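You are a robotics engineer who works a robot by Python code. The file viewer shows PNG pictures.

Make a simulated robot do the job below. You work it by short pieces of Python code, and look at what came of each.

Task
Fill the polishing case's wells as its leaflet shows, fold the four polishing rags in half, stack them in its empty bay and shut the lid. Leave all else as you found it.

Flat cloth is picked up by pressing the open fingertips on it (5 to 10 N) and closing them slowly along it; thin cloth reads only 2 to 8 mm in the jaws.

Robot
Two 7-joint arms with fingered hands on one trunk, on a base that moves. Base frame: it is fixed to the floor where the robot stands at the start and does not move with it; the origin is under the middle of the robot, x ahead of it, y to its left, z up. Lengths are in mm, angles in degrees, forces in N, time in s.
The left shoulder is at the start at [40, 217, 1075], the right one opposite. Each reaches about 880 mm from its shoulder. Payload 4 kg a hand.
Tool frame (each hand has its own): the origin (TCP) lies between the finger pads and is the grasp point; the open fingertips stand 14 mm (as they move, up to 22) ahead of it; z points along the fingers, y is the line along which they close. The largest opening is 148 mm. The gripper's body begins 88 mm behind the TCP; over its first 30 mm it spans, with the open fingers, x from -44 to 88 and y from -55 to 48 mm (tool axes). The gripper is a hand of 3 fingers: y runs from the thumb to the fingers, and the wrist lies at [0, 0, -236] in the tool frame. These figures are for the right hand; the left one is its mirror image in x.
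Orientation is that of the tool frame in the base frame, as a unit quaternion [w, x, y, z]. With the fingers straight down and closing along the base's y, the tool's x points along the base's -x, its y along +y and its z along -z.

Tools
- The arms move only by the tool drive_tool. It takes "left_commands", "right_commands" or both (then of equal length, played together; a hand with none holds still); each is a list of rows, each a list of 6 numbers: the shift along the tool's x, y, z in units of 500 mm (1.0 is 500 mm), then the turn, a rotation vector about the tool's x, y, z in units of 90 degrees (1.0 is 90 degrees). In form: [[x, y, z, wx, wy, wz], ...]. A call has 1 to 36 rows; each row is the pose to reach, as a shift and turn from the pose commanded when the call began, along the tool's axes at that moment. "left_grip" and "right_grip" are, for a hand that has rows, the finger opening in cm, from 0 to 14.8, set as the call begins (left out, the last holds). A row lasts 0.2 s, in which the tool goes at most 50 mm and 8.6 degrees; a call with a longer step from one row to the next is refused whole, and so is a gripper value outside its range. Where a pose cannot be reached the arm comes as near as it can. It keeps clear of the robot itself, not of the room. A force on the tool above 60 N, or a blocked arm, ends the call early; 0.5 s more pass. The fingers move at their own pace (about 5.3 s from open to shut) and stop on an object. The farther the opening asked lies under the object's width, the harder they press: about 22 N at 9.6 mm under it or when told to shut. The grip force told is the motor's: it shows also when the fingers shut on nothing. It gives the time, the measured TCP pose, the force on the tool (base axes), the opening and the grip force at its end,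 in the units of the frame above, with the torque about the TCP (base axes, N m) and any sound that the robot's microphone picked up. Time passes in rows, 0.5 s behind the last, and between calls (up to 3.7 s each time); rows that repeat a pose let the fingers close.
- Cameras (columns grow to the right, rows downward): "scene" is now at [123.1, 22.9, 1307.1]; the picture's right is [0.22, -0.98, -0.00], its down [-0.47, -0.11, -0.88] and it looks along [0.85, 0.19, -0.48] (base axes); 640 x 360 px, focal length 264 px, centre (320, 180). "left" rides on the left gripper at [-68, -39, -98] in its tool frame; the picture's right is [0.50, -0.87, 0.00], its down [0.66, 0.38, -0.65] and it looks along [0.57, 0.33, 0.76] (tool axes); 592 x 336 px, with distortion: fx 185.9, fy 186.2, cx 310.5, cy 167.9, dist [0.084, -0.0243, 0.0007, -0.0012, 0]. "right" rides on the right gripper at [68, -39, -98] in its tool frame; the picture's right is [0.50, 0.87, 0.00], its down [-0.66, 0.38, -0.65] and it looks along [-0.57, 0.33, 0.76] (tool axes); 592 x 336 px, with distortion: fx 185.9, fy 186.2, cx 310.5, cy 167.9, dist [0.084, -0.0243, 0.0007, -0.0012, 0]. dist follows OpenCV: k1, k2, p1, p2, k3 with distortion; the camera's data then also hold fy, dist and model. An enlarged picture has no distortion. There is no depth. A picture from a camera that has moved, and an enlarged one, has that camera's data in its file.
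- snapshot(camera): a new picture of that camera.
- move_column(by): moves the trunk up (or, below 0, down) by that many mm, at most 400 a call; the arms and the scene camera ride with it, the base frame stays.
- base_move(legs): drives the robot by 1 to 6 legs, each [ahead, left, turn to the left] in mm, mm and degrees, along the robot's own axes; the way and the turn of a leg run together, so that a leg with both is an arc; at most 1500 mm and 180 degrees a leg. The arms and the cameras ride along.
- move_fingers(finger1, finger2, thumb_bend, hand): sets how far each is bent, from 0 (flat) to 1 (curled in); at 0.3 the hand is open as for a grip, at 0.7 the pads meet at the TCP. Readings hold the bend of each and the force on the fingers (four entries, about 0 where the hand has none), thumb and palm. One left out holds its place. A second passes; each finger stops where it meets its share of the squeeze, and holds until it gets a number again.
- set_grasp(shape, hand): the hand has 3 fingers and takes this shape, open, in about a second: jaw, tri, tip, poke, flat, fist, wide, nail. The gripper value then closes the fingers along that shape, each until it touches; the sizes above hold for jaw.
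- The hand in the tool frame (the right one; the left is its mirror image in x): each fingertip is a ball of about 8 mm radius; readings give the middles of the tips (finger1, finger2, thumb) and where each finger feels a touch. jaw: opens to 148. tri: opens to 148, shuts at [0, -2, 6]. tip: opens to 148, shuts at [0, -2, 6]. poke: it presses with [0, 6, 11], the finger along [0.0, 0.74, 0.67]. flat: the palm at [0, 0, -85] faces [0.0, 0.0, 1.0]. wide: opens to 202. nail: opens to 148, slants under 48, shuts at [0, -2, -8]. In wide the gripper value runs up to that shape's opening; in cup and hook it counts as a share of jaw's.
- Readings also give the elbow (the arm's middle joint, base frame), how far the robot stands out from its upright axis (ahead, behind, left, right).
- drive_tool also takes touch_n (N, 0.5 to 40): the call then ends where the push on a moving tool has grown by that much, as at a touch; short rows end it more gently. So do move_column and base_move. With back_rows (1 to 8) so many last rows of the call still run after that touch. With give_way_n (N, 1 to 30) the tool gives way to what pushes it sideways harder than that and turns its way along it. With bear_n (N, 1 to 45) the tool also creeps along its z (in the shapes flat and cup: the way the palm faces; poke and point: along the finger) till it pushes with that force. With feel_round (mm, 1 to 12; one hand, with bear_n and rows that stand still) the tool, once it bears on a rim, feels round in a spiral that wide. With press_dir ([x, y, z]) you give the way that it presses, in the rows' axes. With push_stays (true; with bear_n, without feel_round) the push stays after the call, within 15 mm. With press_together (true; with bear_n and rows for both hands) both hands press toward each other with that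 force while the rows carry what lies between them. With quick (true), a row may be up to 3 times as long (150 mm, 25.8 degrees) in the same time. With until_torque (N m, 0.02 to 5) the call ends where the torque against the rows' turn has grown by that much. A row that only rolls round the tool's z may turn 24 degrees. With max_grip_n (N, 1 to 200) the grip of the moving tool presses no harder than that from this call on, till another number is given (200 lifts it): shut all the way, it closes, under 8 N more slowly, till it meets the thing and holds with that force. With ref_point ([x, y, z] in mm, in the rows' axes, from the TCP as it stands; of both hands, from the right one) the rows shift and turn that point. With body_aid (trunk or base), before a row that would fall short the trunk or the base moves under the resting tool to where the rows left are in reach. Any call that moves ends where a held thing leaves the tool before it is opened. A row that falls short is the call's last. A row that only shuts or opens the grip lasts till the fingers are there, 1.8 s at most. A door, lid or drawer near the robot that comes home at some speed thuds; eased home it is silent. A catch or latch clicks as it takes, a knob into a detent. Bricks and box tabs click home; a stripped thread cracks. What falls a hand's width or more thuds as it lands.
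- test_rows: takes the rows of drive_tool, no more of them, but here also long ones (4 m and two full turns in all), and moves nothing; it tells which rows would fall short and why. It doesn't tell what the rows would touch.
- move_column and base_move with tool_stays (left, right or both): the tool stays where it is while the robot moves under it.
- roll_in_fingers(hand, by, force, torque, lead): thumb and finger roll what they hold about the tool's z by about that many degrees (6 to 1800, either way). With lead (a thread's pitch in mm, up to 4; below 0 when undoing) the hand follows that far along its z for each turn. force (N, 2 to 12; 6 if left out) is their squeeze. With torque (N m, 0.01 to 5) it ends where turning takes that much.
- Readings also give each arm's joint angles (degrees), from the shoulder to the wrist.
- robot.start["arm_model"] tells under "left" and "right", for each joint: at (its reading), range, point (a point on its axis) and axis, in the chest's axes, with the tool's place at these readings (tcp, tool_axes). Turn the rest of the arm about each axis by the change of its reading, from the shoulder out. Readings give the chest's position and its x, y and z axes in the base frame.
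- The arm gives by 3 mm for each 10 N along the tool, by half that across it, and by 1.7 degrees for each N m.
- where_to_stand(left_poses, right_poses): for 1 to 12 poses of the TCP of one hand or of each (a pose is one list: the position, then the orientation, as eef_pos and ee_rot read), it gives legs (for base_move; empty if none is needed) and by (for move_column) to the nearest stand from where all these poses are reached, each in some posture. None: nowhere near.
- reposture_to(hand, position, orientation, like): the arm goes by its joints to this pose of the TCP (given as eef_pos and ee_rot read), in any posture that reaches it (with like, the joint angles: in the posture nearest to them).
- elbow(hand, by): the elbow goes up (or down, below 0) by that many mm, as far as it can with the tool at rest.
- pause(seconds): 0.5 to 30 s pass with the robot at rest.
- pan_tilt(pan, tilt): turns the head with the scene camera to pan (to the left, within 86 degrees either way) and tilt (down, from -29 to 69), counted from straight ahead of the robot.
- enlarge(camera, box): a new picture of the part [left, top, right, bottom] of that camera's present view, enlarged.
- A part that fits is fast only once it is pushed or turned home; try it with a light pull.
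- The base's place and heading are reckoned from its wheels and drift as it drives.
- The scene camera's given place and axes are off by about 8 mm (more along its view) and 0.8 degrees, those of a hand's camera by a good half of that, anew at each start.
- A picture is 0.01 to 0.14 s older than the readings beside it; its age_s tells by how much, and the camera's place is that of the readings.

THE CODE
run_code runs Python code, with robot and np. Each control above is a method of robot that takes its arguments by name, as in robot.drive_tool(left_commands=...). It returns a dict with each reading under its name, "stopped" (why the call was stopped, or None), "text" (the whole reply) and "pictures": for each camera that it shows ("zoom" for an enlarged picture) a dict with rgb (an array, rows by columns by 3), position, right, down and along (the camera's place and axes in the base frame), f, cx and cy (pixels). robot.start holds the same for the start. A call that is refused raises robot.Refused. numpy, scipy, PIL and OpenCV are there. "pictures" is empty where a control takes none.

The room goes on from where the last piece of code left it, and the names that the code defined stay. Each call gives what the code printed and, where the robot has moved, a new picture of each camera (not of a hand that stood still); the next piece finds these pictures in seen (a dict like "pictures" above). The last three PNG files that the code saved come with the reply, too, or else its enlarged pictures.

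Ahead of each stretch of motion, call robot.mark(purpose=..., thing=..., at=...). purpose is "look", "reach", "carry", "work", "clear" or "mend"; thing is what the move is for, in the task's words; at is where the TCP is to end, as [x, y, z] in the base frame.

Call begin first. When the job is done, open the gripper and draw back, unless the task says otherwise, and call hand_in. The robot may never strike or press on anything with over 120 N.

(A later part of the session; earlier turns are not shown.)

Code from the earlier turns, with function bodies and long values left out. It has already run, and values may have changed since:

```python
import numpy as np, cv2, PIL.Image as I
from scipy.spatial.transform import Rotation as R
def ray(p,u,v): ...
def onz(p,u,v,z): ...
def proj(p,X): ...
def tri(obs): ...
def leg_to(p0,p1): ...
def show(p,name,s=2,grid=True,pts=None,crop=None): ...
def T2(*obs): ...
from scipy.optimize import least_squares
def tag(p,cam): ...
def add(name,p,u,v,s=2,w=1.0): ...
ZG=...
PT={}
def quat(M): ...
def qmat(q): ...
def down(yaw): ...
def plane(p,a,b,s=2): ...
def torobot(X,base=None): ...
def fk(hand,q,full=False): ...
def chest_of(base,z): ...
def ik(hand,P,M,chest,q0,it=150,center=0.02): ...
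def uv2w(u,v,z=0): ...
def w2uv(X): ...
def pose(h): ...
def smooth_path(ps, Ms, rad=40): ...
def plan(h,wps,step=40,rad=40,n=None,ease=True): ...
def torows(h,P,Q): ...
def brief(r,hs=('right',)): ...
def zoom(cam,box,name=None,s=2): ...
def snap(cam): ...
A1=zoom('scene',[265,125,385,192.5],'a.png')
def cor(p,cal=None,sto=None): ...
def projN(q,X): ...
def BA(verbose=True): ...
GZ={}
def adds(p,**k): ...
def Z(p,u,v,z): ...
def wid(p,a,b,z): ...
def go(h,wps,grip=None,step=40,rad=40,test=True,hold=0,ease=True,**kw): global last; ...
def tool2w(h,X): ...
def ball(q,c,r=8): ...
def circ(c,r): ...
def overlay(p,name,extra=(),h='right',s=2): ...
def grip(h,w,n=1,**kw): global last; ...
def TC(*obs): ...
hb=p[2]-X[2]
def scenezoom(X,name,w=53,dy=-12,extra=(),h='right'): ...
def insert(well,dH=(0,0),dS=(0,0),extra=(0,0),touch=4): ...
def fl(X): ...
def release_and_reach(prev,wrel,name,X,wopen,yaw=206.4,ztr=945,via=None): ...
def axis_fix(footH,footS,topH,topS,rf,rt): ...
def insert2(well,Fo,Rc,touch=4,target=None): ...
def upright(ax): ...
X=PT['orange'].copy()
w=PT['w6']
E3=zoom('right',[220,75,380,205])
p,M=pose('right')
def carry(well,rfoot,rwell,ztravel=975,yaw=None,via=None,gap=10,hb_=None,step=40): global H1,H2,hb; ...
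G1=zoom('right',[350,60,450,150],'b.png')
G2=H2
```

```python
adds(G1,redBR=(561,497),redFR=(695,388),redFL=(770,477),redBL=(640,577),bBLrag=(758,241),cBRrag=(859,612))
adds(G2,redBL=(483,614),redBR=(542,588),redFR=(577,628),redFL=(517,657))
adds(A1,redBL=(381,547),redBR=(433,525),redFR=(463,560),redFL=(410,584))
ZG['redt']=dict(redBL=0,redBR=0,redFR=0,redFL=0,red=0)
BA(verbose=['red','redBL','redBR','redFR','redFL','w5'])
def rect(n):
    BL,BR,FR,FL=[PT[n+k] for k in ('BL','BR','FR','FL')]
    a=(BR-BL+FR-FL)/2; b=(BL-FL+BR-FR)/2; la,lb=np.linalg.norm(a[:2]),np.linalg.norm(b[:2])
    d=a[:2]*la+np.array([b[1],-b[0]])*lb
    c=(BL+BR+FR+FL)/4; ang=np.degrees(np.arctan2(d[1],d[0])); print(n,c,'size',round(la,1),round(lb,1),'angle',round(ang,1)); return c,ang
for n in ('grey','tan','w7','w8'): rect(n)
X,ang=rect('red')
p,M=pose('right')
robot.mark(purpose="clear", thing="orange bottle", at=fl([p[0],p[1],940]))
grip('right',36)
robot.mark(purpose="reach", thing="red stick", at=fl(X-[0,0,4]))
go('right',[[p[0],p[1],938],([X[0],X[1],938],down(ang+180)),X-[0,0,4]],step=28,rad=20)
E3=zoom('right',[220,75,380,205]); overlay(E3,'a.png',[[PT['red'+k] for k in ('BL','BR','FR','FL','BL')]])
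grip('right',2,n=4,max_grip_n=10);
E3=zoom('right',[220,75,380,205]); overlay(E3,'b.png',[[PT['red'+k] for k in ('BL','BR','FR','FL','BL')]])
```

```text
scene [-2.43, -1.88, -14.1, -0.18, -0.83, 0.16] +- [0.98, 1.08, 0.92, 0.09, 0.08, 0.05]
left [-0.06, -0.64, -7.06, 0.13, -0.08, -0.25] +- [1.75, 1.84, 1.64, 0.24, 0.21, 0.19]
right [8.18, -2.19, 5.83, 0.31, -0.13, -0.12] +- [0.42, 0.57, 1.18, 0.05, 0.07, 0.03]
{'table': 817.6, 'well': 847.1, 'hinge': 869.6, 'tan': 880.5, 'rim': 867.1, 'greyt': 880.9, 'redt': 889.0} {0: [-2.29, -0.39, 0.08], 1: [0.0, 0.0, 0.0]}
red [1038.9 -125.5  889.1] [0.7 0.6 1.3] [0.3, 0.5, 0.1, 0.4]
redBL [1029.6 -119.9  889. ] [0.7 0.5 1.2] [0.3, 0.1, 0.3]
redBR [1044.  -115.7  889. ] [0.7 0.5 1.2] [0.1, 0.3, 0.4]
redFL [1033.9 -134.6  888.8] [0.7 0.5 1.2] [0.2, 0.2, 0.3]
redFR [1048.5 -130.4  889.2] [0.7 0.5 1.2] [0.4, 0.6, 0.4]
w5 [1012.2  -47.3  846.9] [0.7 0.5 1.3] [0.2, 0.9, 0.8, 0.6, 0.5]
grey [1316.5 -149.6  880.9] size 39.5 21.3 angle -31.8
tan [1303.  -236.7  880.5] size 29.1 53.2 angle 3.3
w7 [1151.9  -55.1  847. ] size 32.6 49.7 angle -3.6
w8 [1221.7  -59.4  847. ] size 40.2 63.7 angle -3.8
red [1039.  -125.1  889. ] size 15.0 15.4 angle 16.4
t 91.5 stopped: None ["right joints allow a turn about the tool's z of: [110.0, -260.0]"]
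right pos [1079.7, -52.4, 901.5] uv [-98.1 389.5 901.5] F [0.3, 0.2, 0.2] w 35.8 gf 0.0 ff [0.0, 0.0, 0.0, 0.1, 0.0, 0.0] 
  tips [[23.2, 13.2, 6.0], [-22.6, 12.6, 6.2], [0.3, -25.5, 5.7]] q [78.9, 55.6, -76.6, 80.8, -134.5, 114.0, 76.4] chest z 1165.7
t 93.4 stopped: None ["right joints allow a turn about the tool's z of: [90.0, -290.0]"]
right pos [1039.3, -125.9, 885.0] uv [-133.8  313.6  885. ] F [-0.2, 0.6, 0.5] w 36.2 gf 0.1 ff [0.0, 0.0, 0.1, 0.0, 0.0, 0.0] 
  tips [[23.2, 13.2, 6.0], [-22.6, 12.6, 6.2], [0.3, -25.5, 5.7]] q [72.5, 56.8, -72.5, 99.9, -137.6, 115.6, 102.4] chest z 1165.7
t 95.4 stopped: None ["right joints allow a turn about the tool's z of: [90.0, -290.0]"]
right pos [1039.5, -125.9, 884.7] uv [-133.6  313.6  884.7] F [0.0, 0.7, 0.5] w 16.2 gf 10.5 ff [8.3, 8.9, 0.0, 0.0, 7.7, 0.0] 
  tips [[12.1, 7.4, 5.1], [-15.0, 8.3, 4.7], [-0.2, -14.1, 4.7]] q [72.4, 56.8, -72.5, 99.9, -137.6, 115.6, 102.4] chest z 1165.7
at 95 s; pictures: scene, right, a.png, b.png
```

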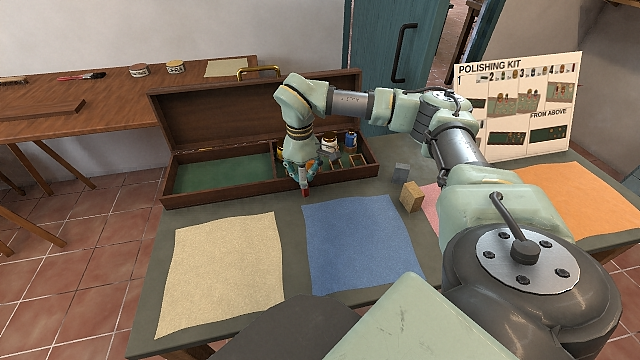

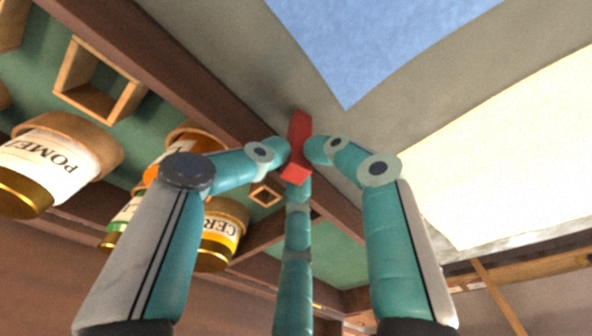

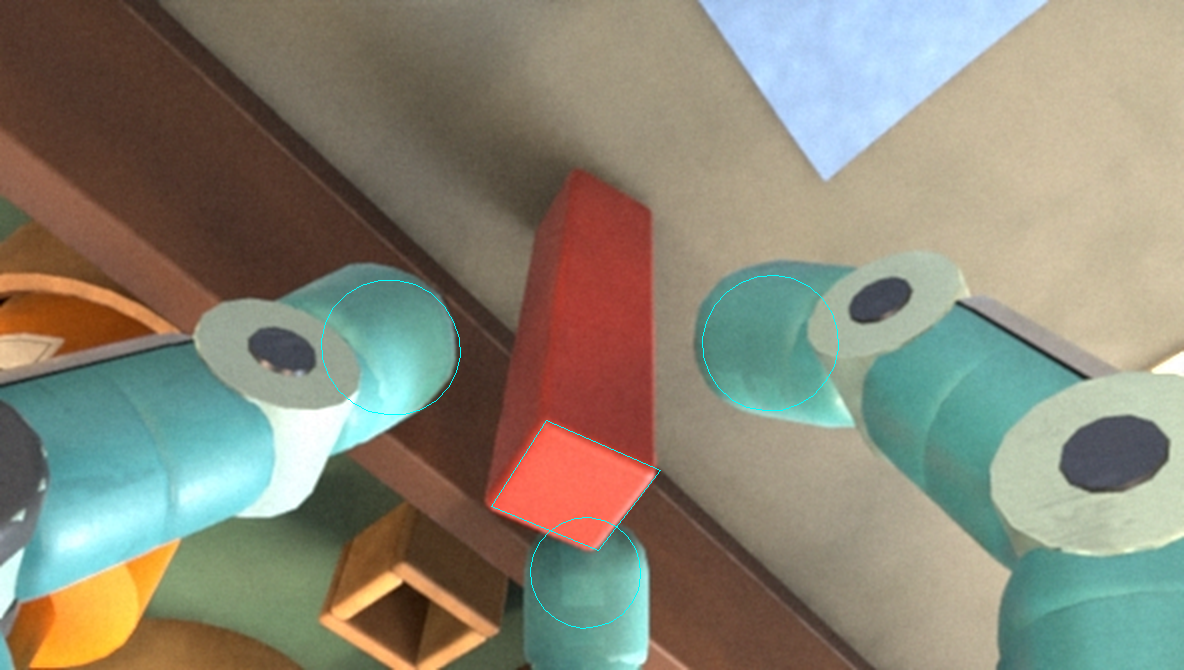

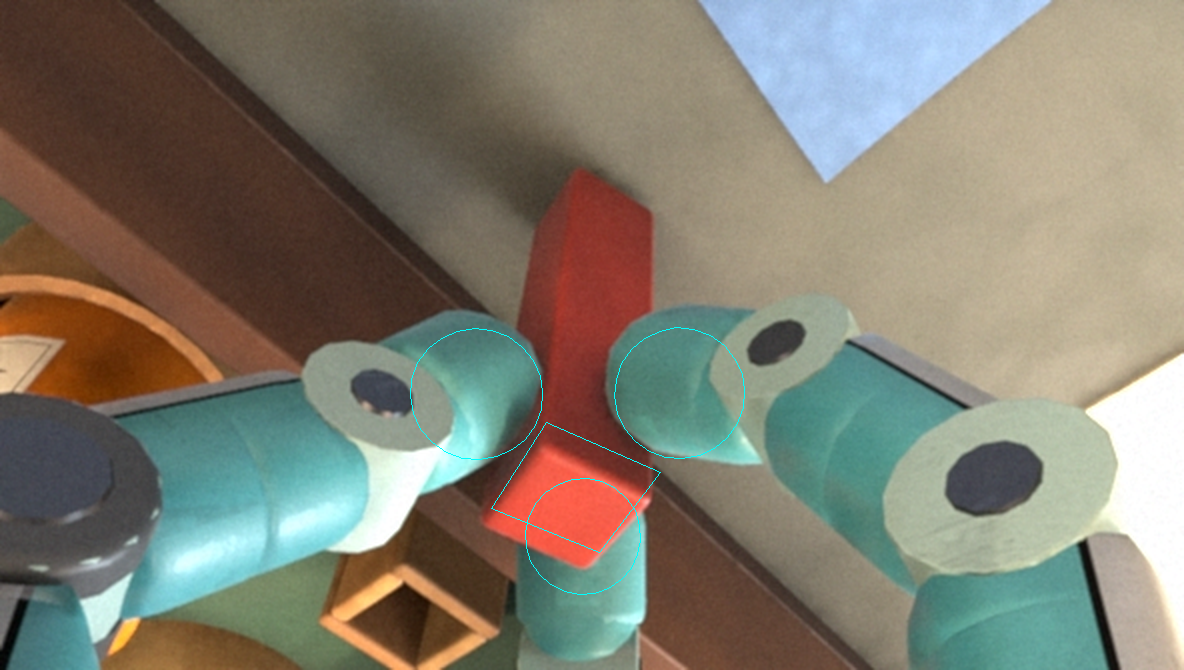

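```python
w=PT['w5']
robot.mark(purpose="carry", thing="red stick", at=fl([w[0],w[1],894]))
carry('w5',0,0,ztravel=955,yaw=176.3,step=28)
```

```text
t 97.6 stopped: None ["right joints allow a turn about the tool's z of: [80.0, -290.0]"]
right pos [1012.1, -47.2, 924.3] uv [-165.8  390.5  924.3] F [0.2, 0.4, -0.1] w 16.2 gf 9.8 ff [9.0, 9.7, 0.1, 0.0, 7.5, 0.0] 
  tips [[12.3, 7.1, 6.3], [-13.1, 8.2, 4.6], [-0.2, -14.1, 4.7]] q [80.0, 46.7, -72.6, 77.2, -140.6, 120.8, 107.0] chest z 1165.7
pred foot [1011.9  -47.   857.2] [array([599., 295.]), array([634., 474.])]
at 98 s; pictures: scene, right, a.png, b.png
```

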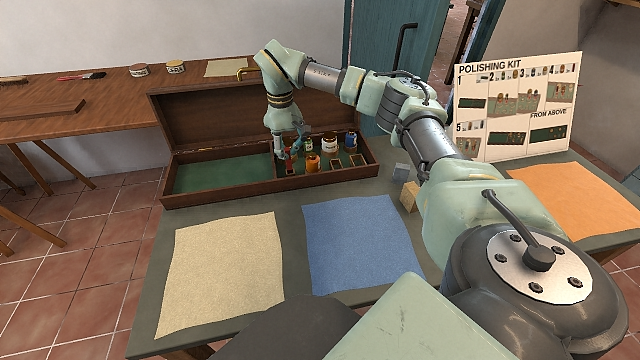

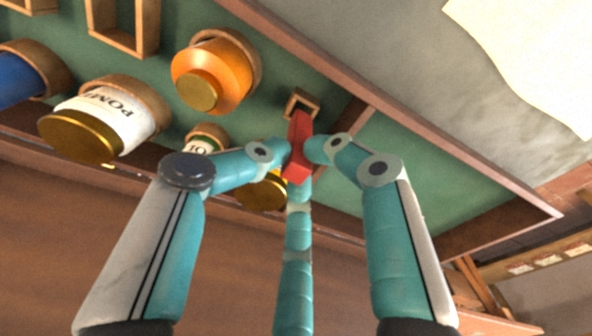

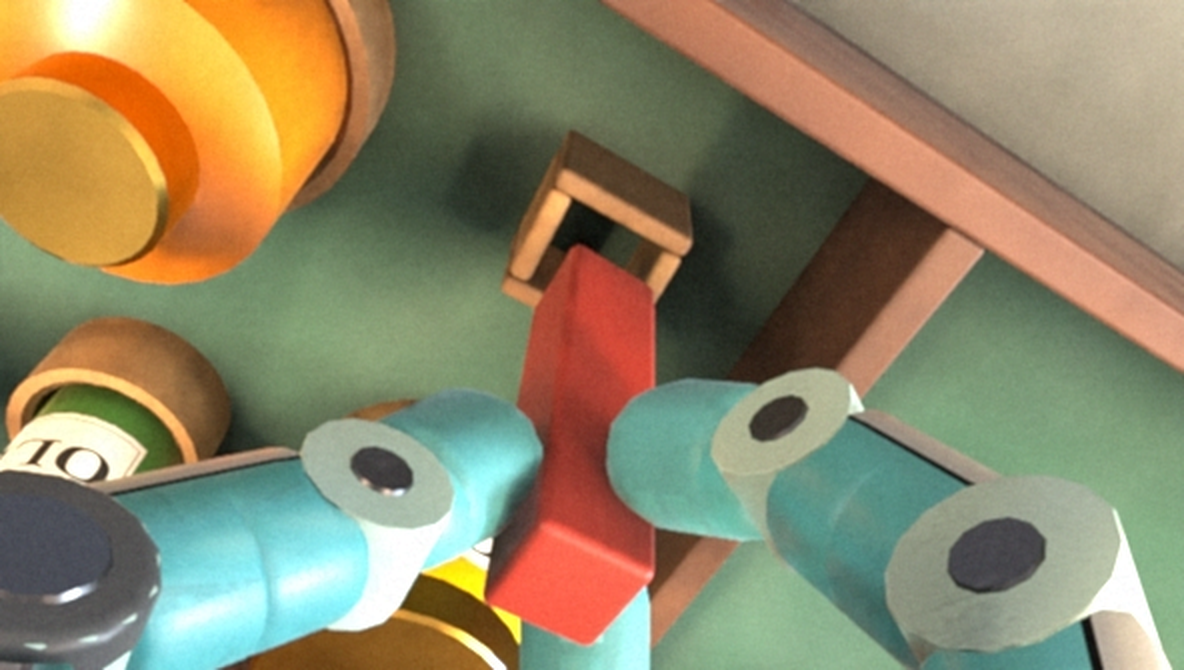

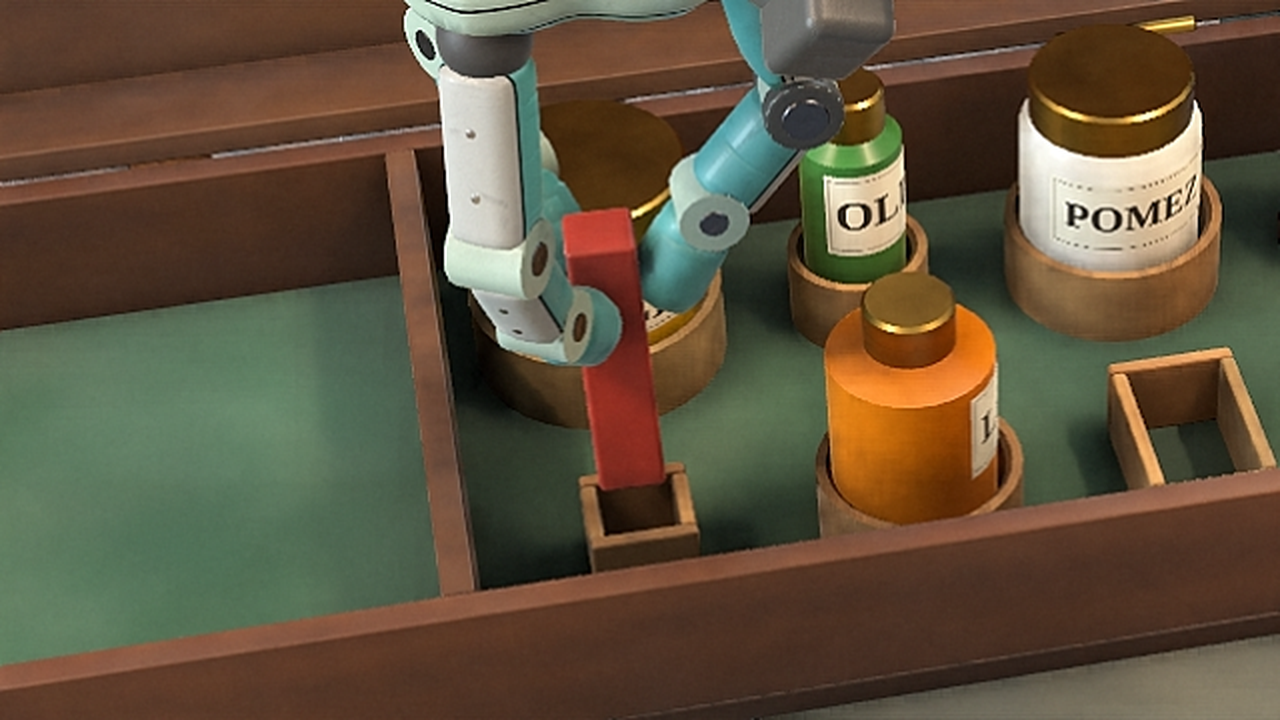

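```python
SG=dict(BL=(-1,1),BR=(1,1),FR=(1,-1),FL=(-1,-1))
def fitbox(dims,obs,yaw0=-3.7):
    p,M=pose('right'); x0=np.r_[p+M[:,2]*hb,0,0,np.radians(yaw0)]
    def f(x):
        Rb=R.from_rotvec(x[3:]).as_matrix(); o=[]
        for z,k,top,uv in obs:
            X=x[:3]+Rb@np.array([SG[k][0]*dims[0]/2,SG[k][1]*dims[1]/2,dims[2]*top]); o+=list(2*proj(cor(z),X)-uv)
        return o
    s=least_squares(f,x0,x_scale=[1,1,1,.02,.02,.02],loss='soft_l1',f_scale=2); print('foot',s.x[:3],'rot',np.degrees(s.x[3:]),'res',s.fun)
    return s.x[:3],R.from_rotvec(s.x[3:]).as_matrix()
adds(H1,w5FR=(563,167),w5FL=(694,240),w5BR=(501,290)); adds(H2,w5BL=(579,477),w5BR=(683,463),w5FR=(699,529),w5FL=(588,541))
adds(A1,w5BL=(219,465),w5BR=(312,452),w5FR=(324,511),w5FL=(227,526))
ZG['well'].update(w5BL=0,w5BR=0,w5FR=0,w5FL=0)
BA(verbose=['w5','w5BL','w5BR','w5FR','w5FL']); c,a=rect('w5')
Fo,Rb=fitbox((15.2,15.2,71.4),[(H1,'FR',1,(545,522)),(H1,'FL',1,(654,577)),(H1,'BL',1,(595,647)),(H1,'BR',1,(484,599)),(H1,'FR',0,(576,242)),(H1,'FL',0,(655,289)),
  (H2,'BL',1,(563,213)),(H2,'BR',1,(629,207)),(H2,'FR',1,(636,250)),(H2,'FL',1,(567,256)),(H2,'FL',0,(601,490)),(H2,'FR',0,(666,483))])
```

```text
scene [-2.85, -1.53, -14.05, -0.16, -0.78, 0.16] +- [0.96, 1.08, 0.89, 0.08, 0.07, 0.04]
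left [0.15, -0.5, -6.84, 0.12, -0.1, -0.19] +- [1.73, 1.82, 1.56, 0.23, 0.21, 0.18]
right [8.71, -2.15, 5.6, 0.32, -0.17, -0.11] +- [0.39, 0.57, 1.04, 0.05, 0.05, 0.03]
{'table': 817.9, 'well': 847.5, 'hinge': 870.0, 'tan': 880.8, 'rim': 867.4, 'greyt': 881.2, 'redt': 889.3} {0: [-2.36, -0.35, 0.09], 1: [0.0, 0.0, 0.0]}
w5 [1012.4  -47.7  847.3] [0.6 0.5 1.2] [0.3, 1.0, 0.7, 0.7, 0.5]
w5BL [1000.   -34.   847.5] [0.7 0.9 1.3] [0.2, 0.2]
w5BR [1026.2  -35.6  847.3] [0.6 0.8 1.3] [1.0, 1.1, 0.2]
w5FL [998.3 -58.9 847.6] [0.6 0.8 1.3] [2.7, 2.3, 0.7]
w5FR [1024.8  -60.9  847.6] [0.6 0.7 1.3] [1.3, 0.7, 0.8]
w5 [1012.3  -47.4  847.5] size 26.4 25.1 angle -3.7
foot [1012.1  -46.3  858.5] rot [-1.5 -0.7 -6.5] res [ 0.   0.8  3.1 -1.4 -3.4  0.6  0.7  2.9  2.5  2.2 -0.5  0.7  1.3  2.8  1.8  1.1 -0.2 -1.7  1.3  0.2  3.   2.1  1.1  1.2]
at 98 s; pictures: none, as the robot has not moved
```

```python
def Rz(a): return R.from_rotvec([0,0,np.radians(a)]).as_matrix()
fz=insert2('w5',Fo,Rz(-3.7)@Rb.T,target=c,touch=3.5)
scenezoom(PT['w5'],'a.png');
```

```text
t 99.5 stopped: None ["right joints allow a turn about the tool's z of: [80.0, -290.0]"]
right pos [1013.5, -49.5, 891.0] uv [-164.3  388.2  891. ] F [0.2, -0.2, 2.3] w 15.8 gf 10.1 ff [9.4, 10.3, 0.0, 0.0, 7.4, 0.0] 
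  tips [[12.3, 7.1, 6.3], [-14.1, 9.0, 5.0], [-0.2, -14.1, 4.7]] q [75.1, 47.7, -70.9, 79.7, -141.0, 115.4, 108.6] chest z 1165.7
foot z 825.2869279851973
at 100 s; pictures: scene, right, a.png
```

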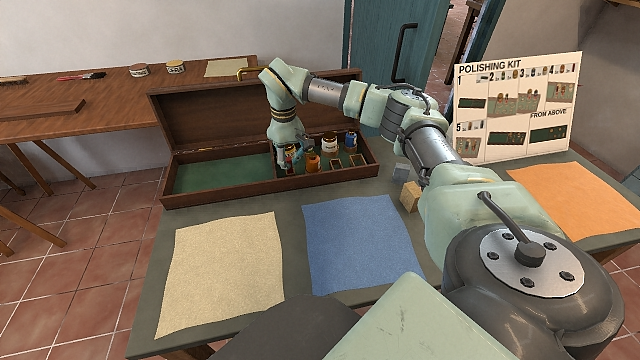

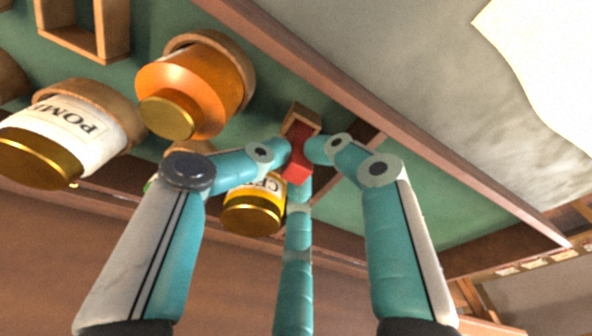

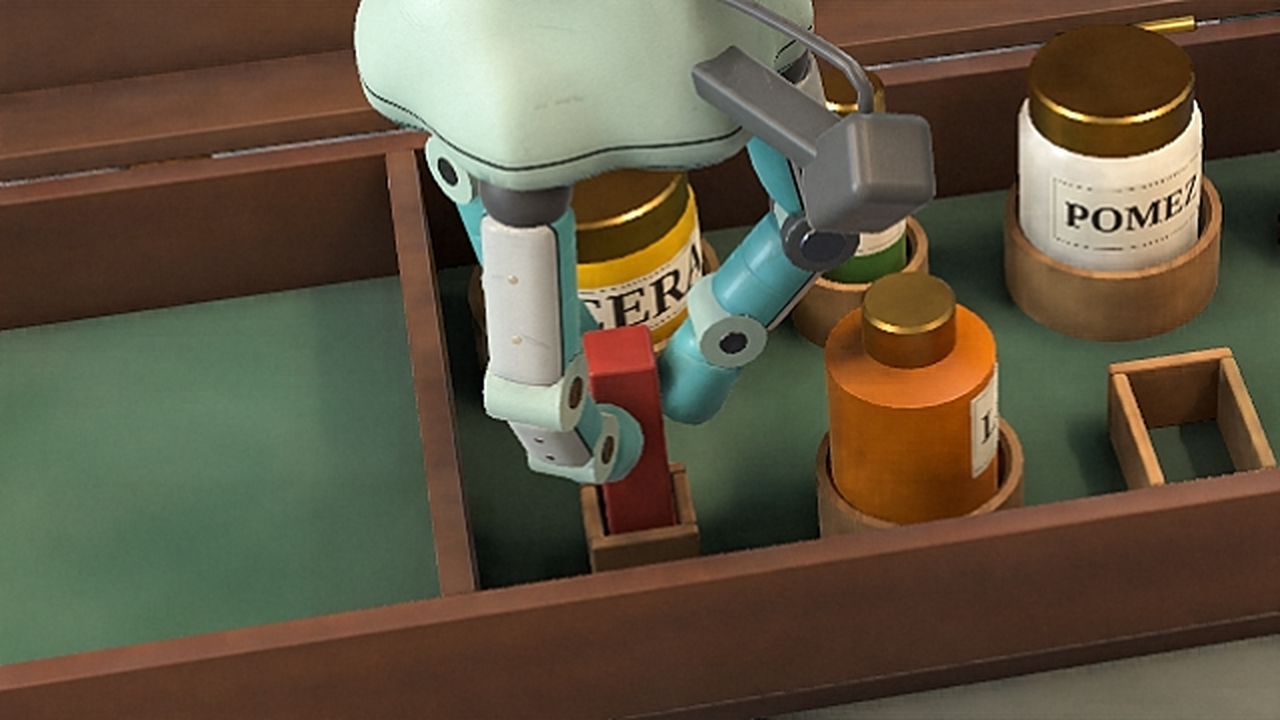

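```python
def dirv(a): return np.array([np.cos(np.radians(a)),np.sin(np.radians(a)),0])
c,ang=rect('tan'); X=c+8.6*dirv(ang+270)-[0,0,2]
p,M=pose('right')
robot.mark(purpose="clear", thing="red stick", at=fl([p[0],p[1],940]))
grip('right',30)
go('right',[[p[0],p[1],918]],step=20,ease=False)
robot.mark(purpose="reach", thing="tan block", at=fl(X))
go('right',[[p[0]+5,p[1]-3,945],([X[0],X[1],940],down(ang+210)),X],grip=54,step=34,rad=22)
E3=zoom('right',[200,55,400,215]); overlay(E3,'a.png',[[PT['tan'+k] for k in ('BL','BR','FR','FL','BL')]])
grip('right',22,n=4,max_grip_n=10);
E3=zoom('right',[200,55,400,215]); overlay(E3,'b.png',[[PT['tan'+k] for k in ('BL','BR','FR','FL','BL')]])
```

```text
tan [1302.9 -237.   880.8] size 29.1 53.3 angle 3.2
t 100.8 stopped: None ["right joints allow a turn about the tool's z of: [80.0, -290.0]"]
right pos [1013.1, -49.5, 888.5] uv [-164.7  388.2  888.5] F [0.2, 0.3, 0.5] w 29.8 gf 0.1 ff [0.1, 0.1, 0.0, 0.1, 0.0, 0.0] 
  tips [[20.7, 11.1, 5.7], [-19.8, 11.9, 6.4], [-0.7, -23.0, 6.2]] q [74.8, 47.6, -70.9, 79.6, -141.0, 115.1, 108.7] chest z 1165.7
t 102.2 stopped: None ["right joints allow a turn about the tool's z of: [80.0, -290.0]"]
right pos [1013.6, -50.3, 918.7] uv [-164.2  387.5  918.7] F [0.5, 0.5, -0.8] w 30.7 gf 0.1 ff [0.1, 0.0, 0.0, 0.1, 0.1, 0.0] 
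  tips [[20.7, 11.1, 5.7], [-19.8, 11.9, 6.4], [-0.7, -23.0, 6.2]] q [78.6, 48.1, -71.9, 80.4, -140.7, 118.7, 107.4] chest z 1165.7
t 105.5 stopped: None ["right joints allow a turn about the tool's z of: [100.0, -250.0]"]
right pos [1304.2, -245.1, 878.9] uv [138.1 211.3 878.9] F [0.2, 0.8, 0.5] w 54.1 gf 0.1 ff [0.0, 0.0, 0.1, 0.1, 0.0, 0.0] 
  tips [[30.4, 17.0, 6.7], [-29.2, 18.1, 6.3], [0.3, -35.1, 5.8]] q [67.7, 102.3, -82.4, 118.2, -118.9, 89.6, 72.7] chest z 1165.7
t 107.6 stopped: None ["right joints allow a turn about the tool's z of: [100.0, -250.0]"]
right pos [1304.0, -244.9, 879.0] uv [137.9 211.5 879. ] F [0.2, 0.3, 0.7] w 32.8 gf 6.7 ff [1.6, 6.5, 0.1, 0.1, 6.6, 0.1] 
  tips [[17.3, 10.1, 5.1], [-21.1, 11.6, 5.2], [-0.1, -23.7, 5.3]] q [67.7, 102.2, -82.4, 118.2, -118.9, 89.6, 72.7] chest z 1165.7
at 108 s; pictures: scene, right, a.png, b.png
```

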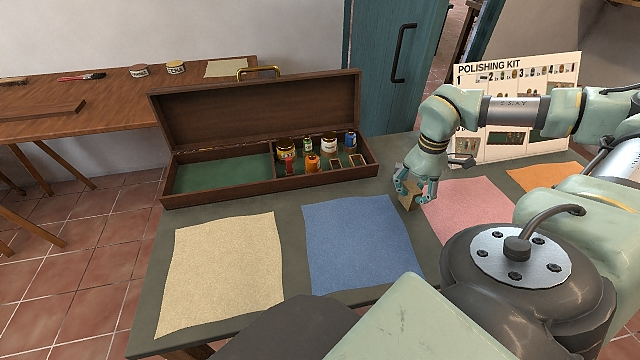

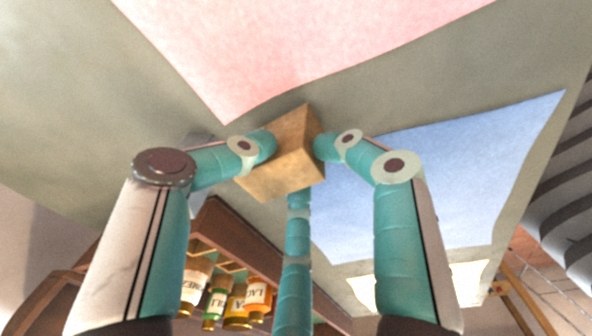

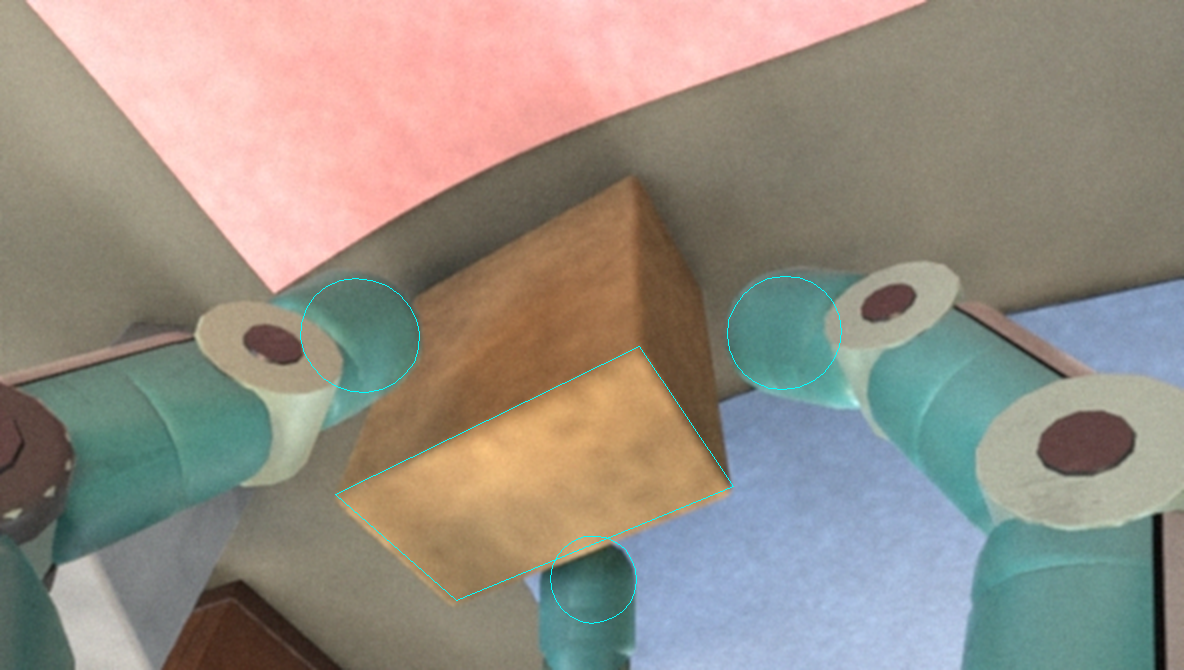

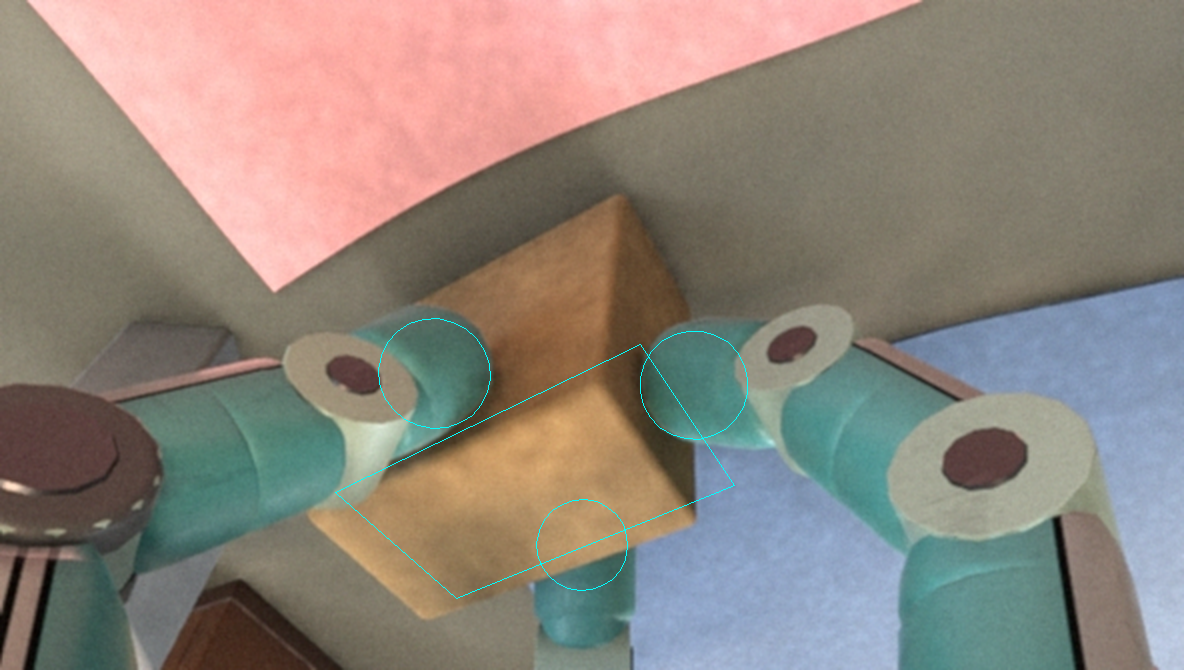

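```python
c8,a8=rect('w8'); PT['hov8']=c8+14*dirv(a8+270)
robot.mark(purpose="carry", thing="tan block", at=fl([*PT['hov8'][:2],888]))
carry('hov8',0,0,ztravel=960,yaw=a8+210,step=30)
H1=zoom('right',[200,55,400,215],'a.png')
```

```text
w8 [1221.7  -59.8  847.4] size 40.2 63.6 angle -3.8
t 110.6 stopped: None ["right joints allow a turn about the tool's z of: [120.0, -240.0]"]
right pos [1221.3, -73.0, 918.6] uv [ 44.6 377.8 918.6] F [0.2, 0.1, 0.2] w 33.9 gf 7.7 ff [0.7, 6.8, 0.0, 0.0, 7.1, 0.0] 
  tips [[18.6, 10.1, 4.8], [-21.1, 11.6, 5.2], [0.0, -24.7, 4.3]] q [70.5, 72.2, -65.3, 85.1, -135.9, 117.0, 62.0] chest z 1167.6
pred foot [1221.4  -72.8  857.5] [array([595., 310.]), array([645., 471.])]
at 111 s; pictures: scene, right, b.png, a.png
```

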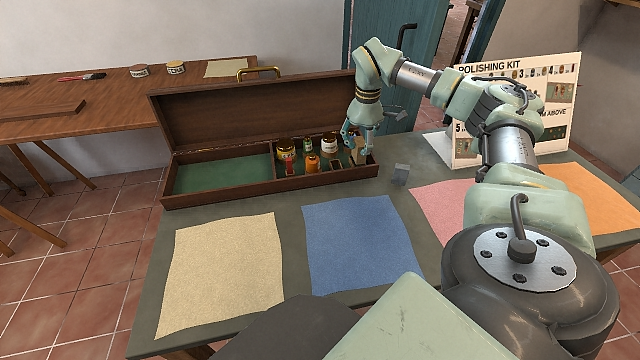

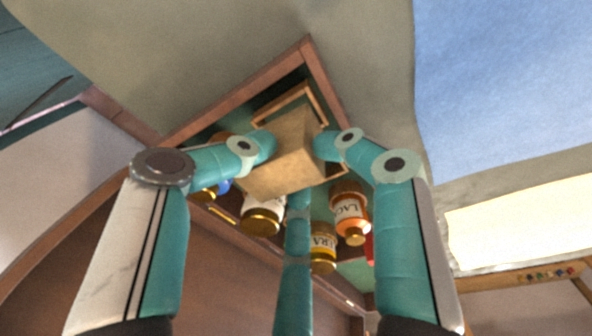

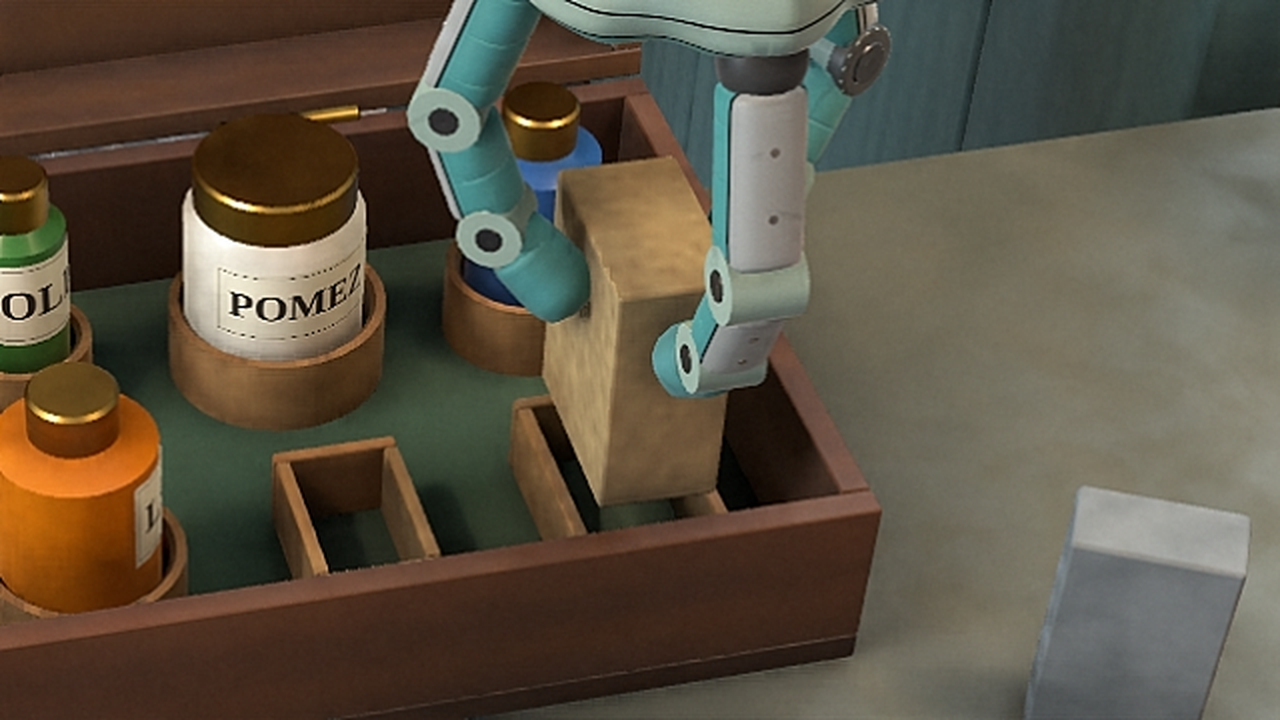

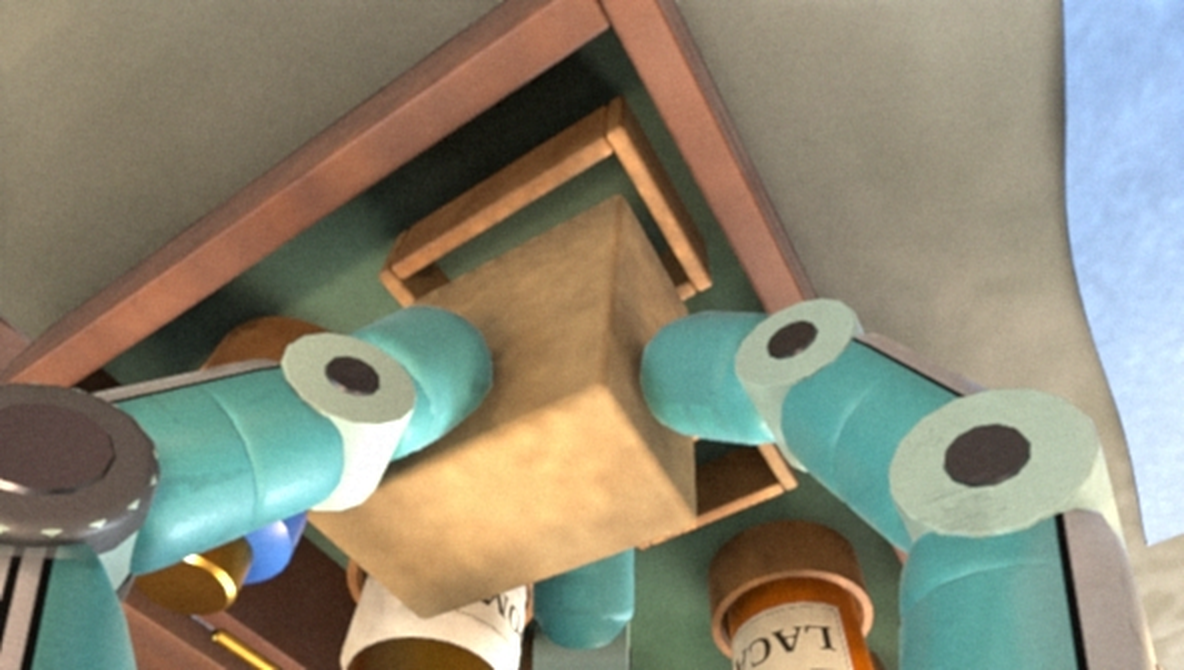

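```python
Fo,Rb=fitbox((29.3,53.5,62.9),[(H1,'FR',1,(603,382)),(H1,'FL',1,(696,524)),(H1,'BL',1,(424,620)),(H1,'BR',1,(304,514)),(H1,'FR',0,(621,194)),
  (H2,'BL',1,(559,171)),(H2,'BR',1,(672,155)),(H2,'FL',1,(620,300)),(H2,'FL',0,(600,507)),(H2,'FR',0,(717,489)),(H2,'BL',0,(542,375))])
q=cor(H1); print([(k,(2*proj(q,PT['w8'+k])).round(0)) for k in SG]); print(c8)
```

```text
foot [1221.1  -60.2  860.1] rot [-1.7 -0.2 -5.1] res [-1.6  1.8  2.  -1.3 -0.5 -0.1 -0.2  0.8  0.2 -2.2 -1.  -1.2  2.4  0.4  0.  -0.1 -0.2  0.4 -1.7  2.6  0.  -0.4]
[('BL', array([488., 400.])), ('BR', array([379., 274.])), ('FR', array([624., 127.])), ('FL', array([715., 287.]))]
[1221.7  -59.8  847.4]
at 111 s; pictures: none, as the robot has not moved
```

```python
fz=insert2('w8',Fo,Rz(a8)@Rb.T,target=c8,touch=3.5)
scenezoom(c8,'a.png');
```

```text
t 113.1 stopped: stopped in row 8 (right hand): the force on the tool changed by as much as was asked; the commanded pose now lies on the row's line, as far along as the tool got ["right joints allow a turn about the tool's z of: [120.0, -240.0]", "stopped in row 8 (right hand): the force on the tool changed by as much as was asked; the commanded pose now lies on the row's line, as far along as the tool got"]
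right pos [1222.7, -74.0, 884.4] uv [ 46.  376.9 884.4] F [0.4, -0.6, 0.9] w 34.2 gf 8.9 ff [1.2, 8.6, 0.0, 0.0, 9.2, 0.0] 
  tips [[18.6, 10.1, 4.8], [-21.1, 11.6, 5.2], [0.2, -23.2, 5.5]] q [64.1, 72.8, -63.7, 86.5, -133.5, 108.7, 65.9] chest z 1167.6
foot z 826.3115262614139
at 113 s; pictures: scene, right, a.png
```

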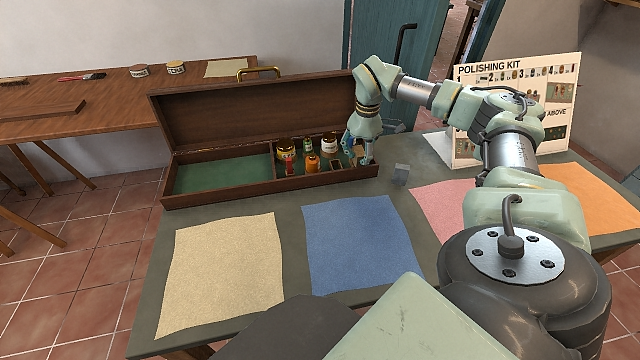

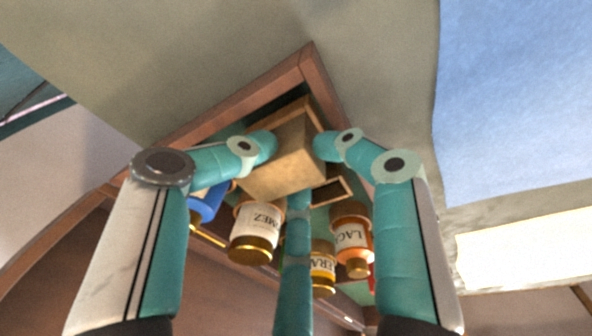

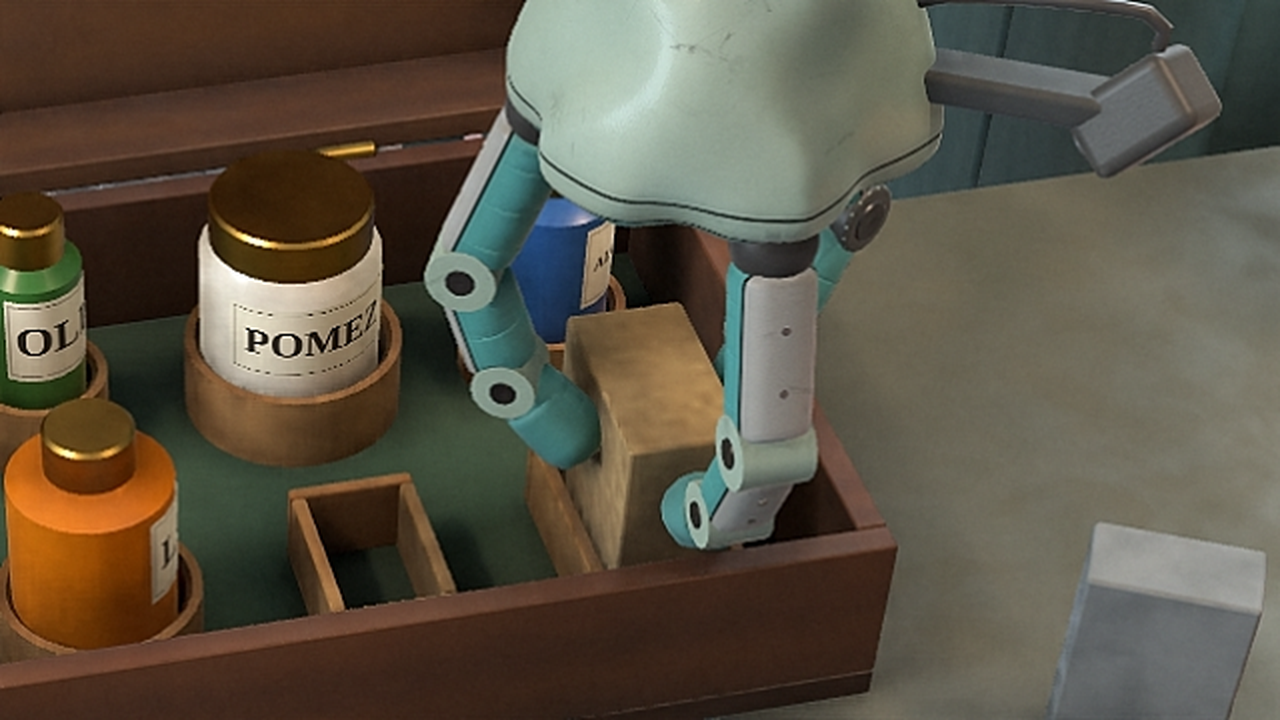

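```python
c,ang=rect('grey'); X=c+10*dirv(ang+180)-[0,0,1.5]
p,M=pose('right')
robot.mark(purpose="clear", thing="tan block", at=fl([p[0],p[1],930]))
grip('right',46)
robot.mark(purpose="reach", thing="grey block", at=fl(X))
go('right',[[p[0],p[1],930],([X[0],X[1],930],down(ang+240)),X],step=28,rad=20)
grip('right',12,n=4,max_grip_n=12);
E3=zoom('right',[200,55,400,215]); overlay(E3,'b.png',[[PT['grey'+k] for k in ('BL','BR','FR','FL','BL')]])
```

```text
grey [1316.5 -149.9  881.2] size 39.4 21.3 angle -31.9
t 114.6 stopped: None ["right joints allow a turn about the tool's z of: [120.0, -240.0]"]
right pos [1222.6, -73.7, 884.8] uv [ 45.9 377.2 884.8] F [0.2, 0.5, 1.3] w 44.2 gf 0.1 ff [1.2, 0.1, 0.0, 0.0, 0.1, 0.1] 
  tips [[25.6, 14.2, 5.5], [-25.5, 15.1, 6.0], [-0.2, -30.3, 5.4]] q [64.2, 72.8, -63.7, 86.4, -133.5, 108.7, 65.8] chest z 1167.6
t 117.8 stopped: None ["right joints allow a turn about the tool's z of: [100.0, -230.0]"]
right pos [1307.8, -145.5, 879.0] uv [135.4 310.9 879. ] F [0.0, 0.1, 0.7] w 44.6 gf 0.1 ff [0.0, 0.1, 0.0, 0.0, 0.0, 0.0] 
  tips [[27.0, 14.6, 5.6], [-25.5, 15.1, 6.0], [-0.2, -30.3, 5.4]] q [58.0, 89.4, -67.2, 96.5, -120.9, 96.7, 65.6] chest z 1167.6
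t 119.4 stopped: None ["right joints allow a turn about the tool's z of: [100.0, -230.0]"]
right pos [1308.0, -145.1, 878.5] uv [135.6 311.3 878.5] F [0.0, 0.7, 0.6] w 20.2 gf 8.9 ff [8.3, 5.8, 0.0, 0.0, 9.0, 0.0] 
  tips [[15.5, 11.1, 6.3], [-12.7, 6.8, 4.5], [0.6, -18.4, 5.8]] q [58.0, 89.4, -67.2, 96.4, -120.9, 96.7, 65.6] chest z 1167.6
at 119 s; pictures: scene, right, b.png
```

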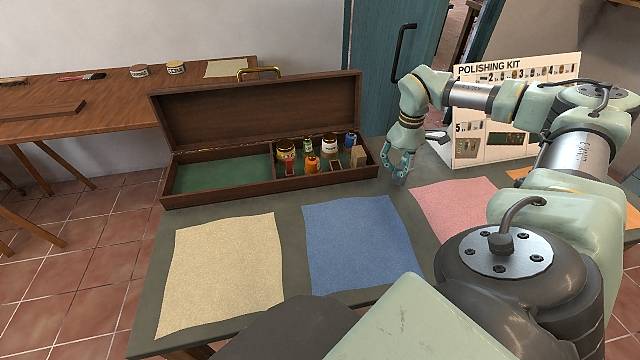

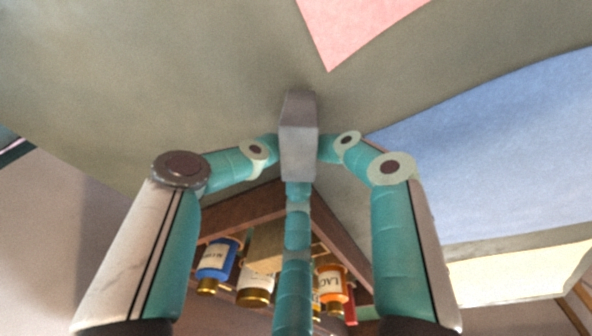

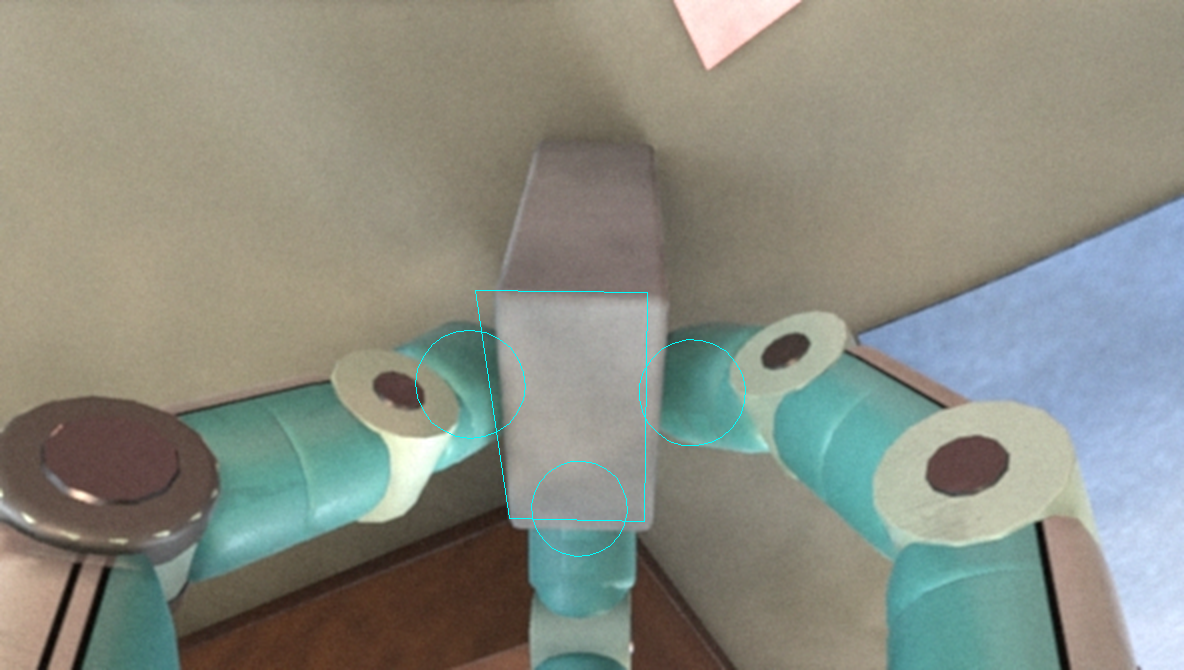

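```python
c7,a7=rect('w7'); PT['hov7']=c7+10*dirv(a7+90)
robot.mark(purpose="carry", thing="grey block", at=fl([*PT['hov7'][:2],888]))
carry('hov7',0,0,ztravel=972,yaw=a7+150,step=32)
H1=zoom('right',[200,55,400,215],'a.png')
```

```text
w7 [1152.   -55.4  847.4] size 32.6 49.6 angle -3.6
t 122.8 stopped: None ["right joints allow a turn about the tool's z of: [60.0, -300.0]"]
right pos [1153.2, -45.1, 918.8] uv [-25.2 401.4 918.8] F [0.5, 0.5, -0.9] w 19.4 gf 12.1 ff [12.2, 6.8, 0.1, 0.0, 13.2, 0.1] 
  tips [[17.5, 10.1, 5.3], [-11.0, 7.2, 5.2], [-0.5, -17.0, 5.9]] q [71.9, 61.8, -63.3, 79.4, -142.2, 121.5, 122.8] chest z 1168.3
pred foot [1152.9  -44.8  858.2] [array([595., 313.]), array([641., 471.])]
at 123 s; pictures: scene, right, b.png, a.png
```

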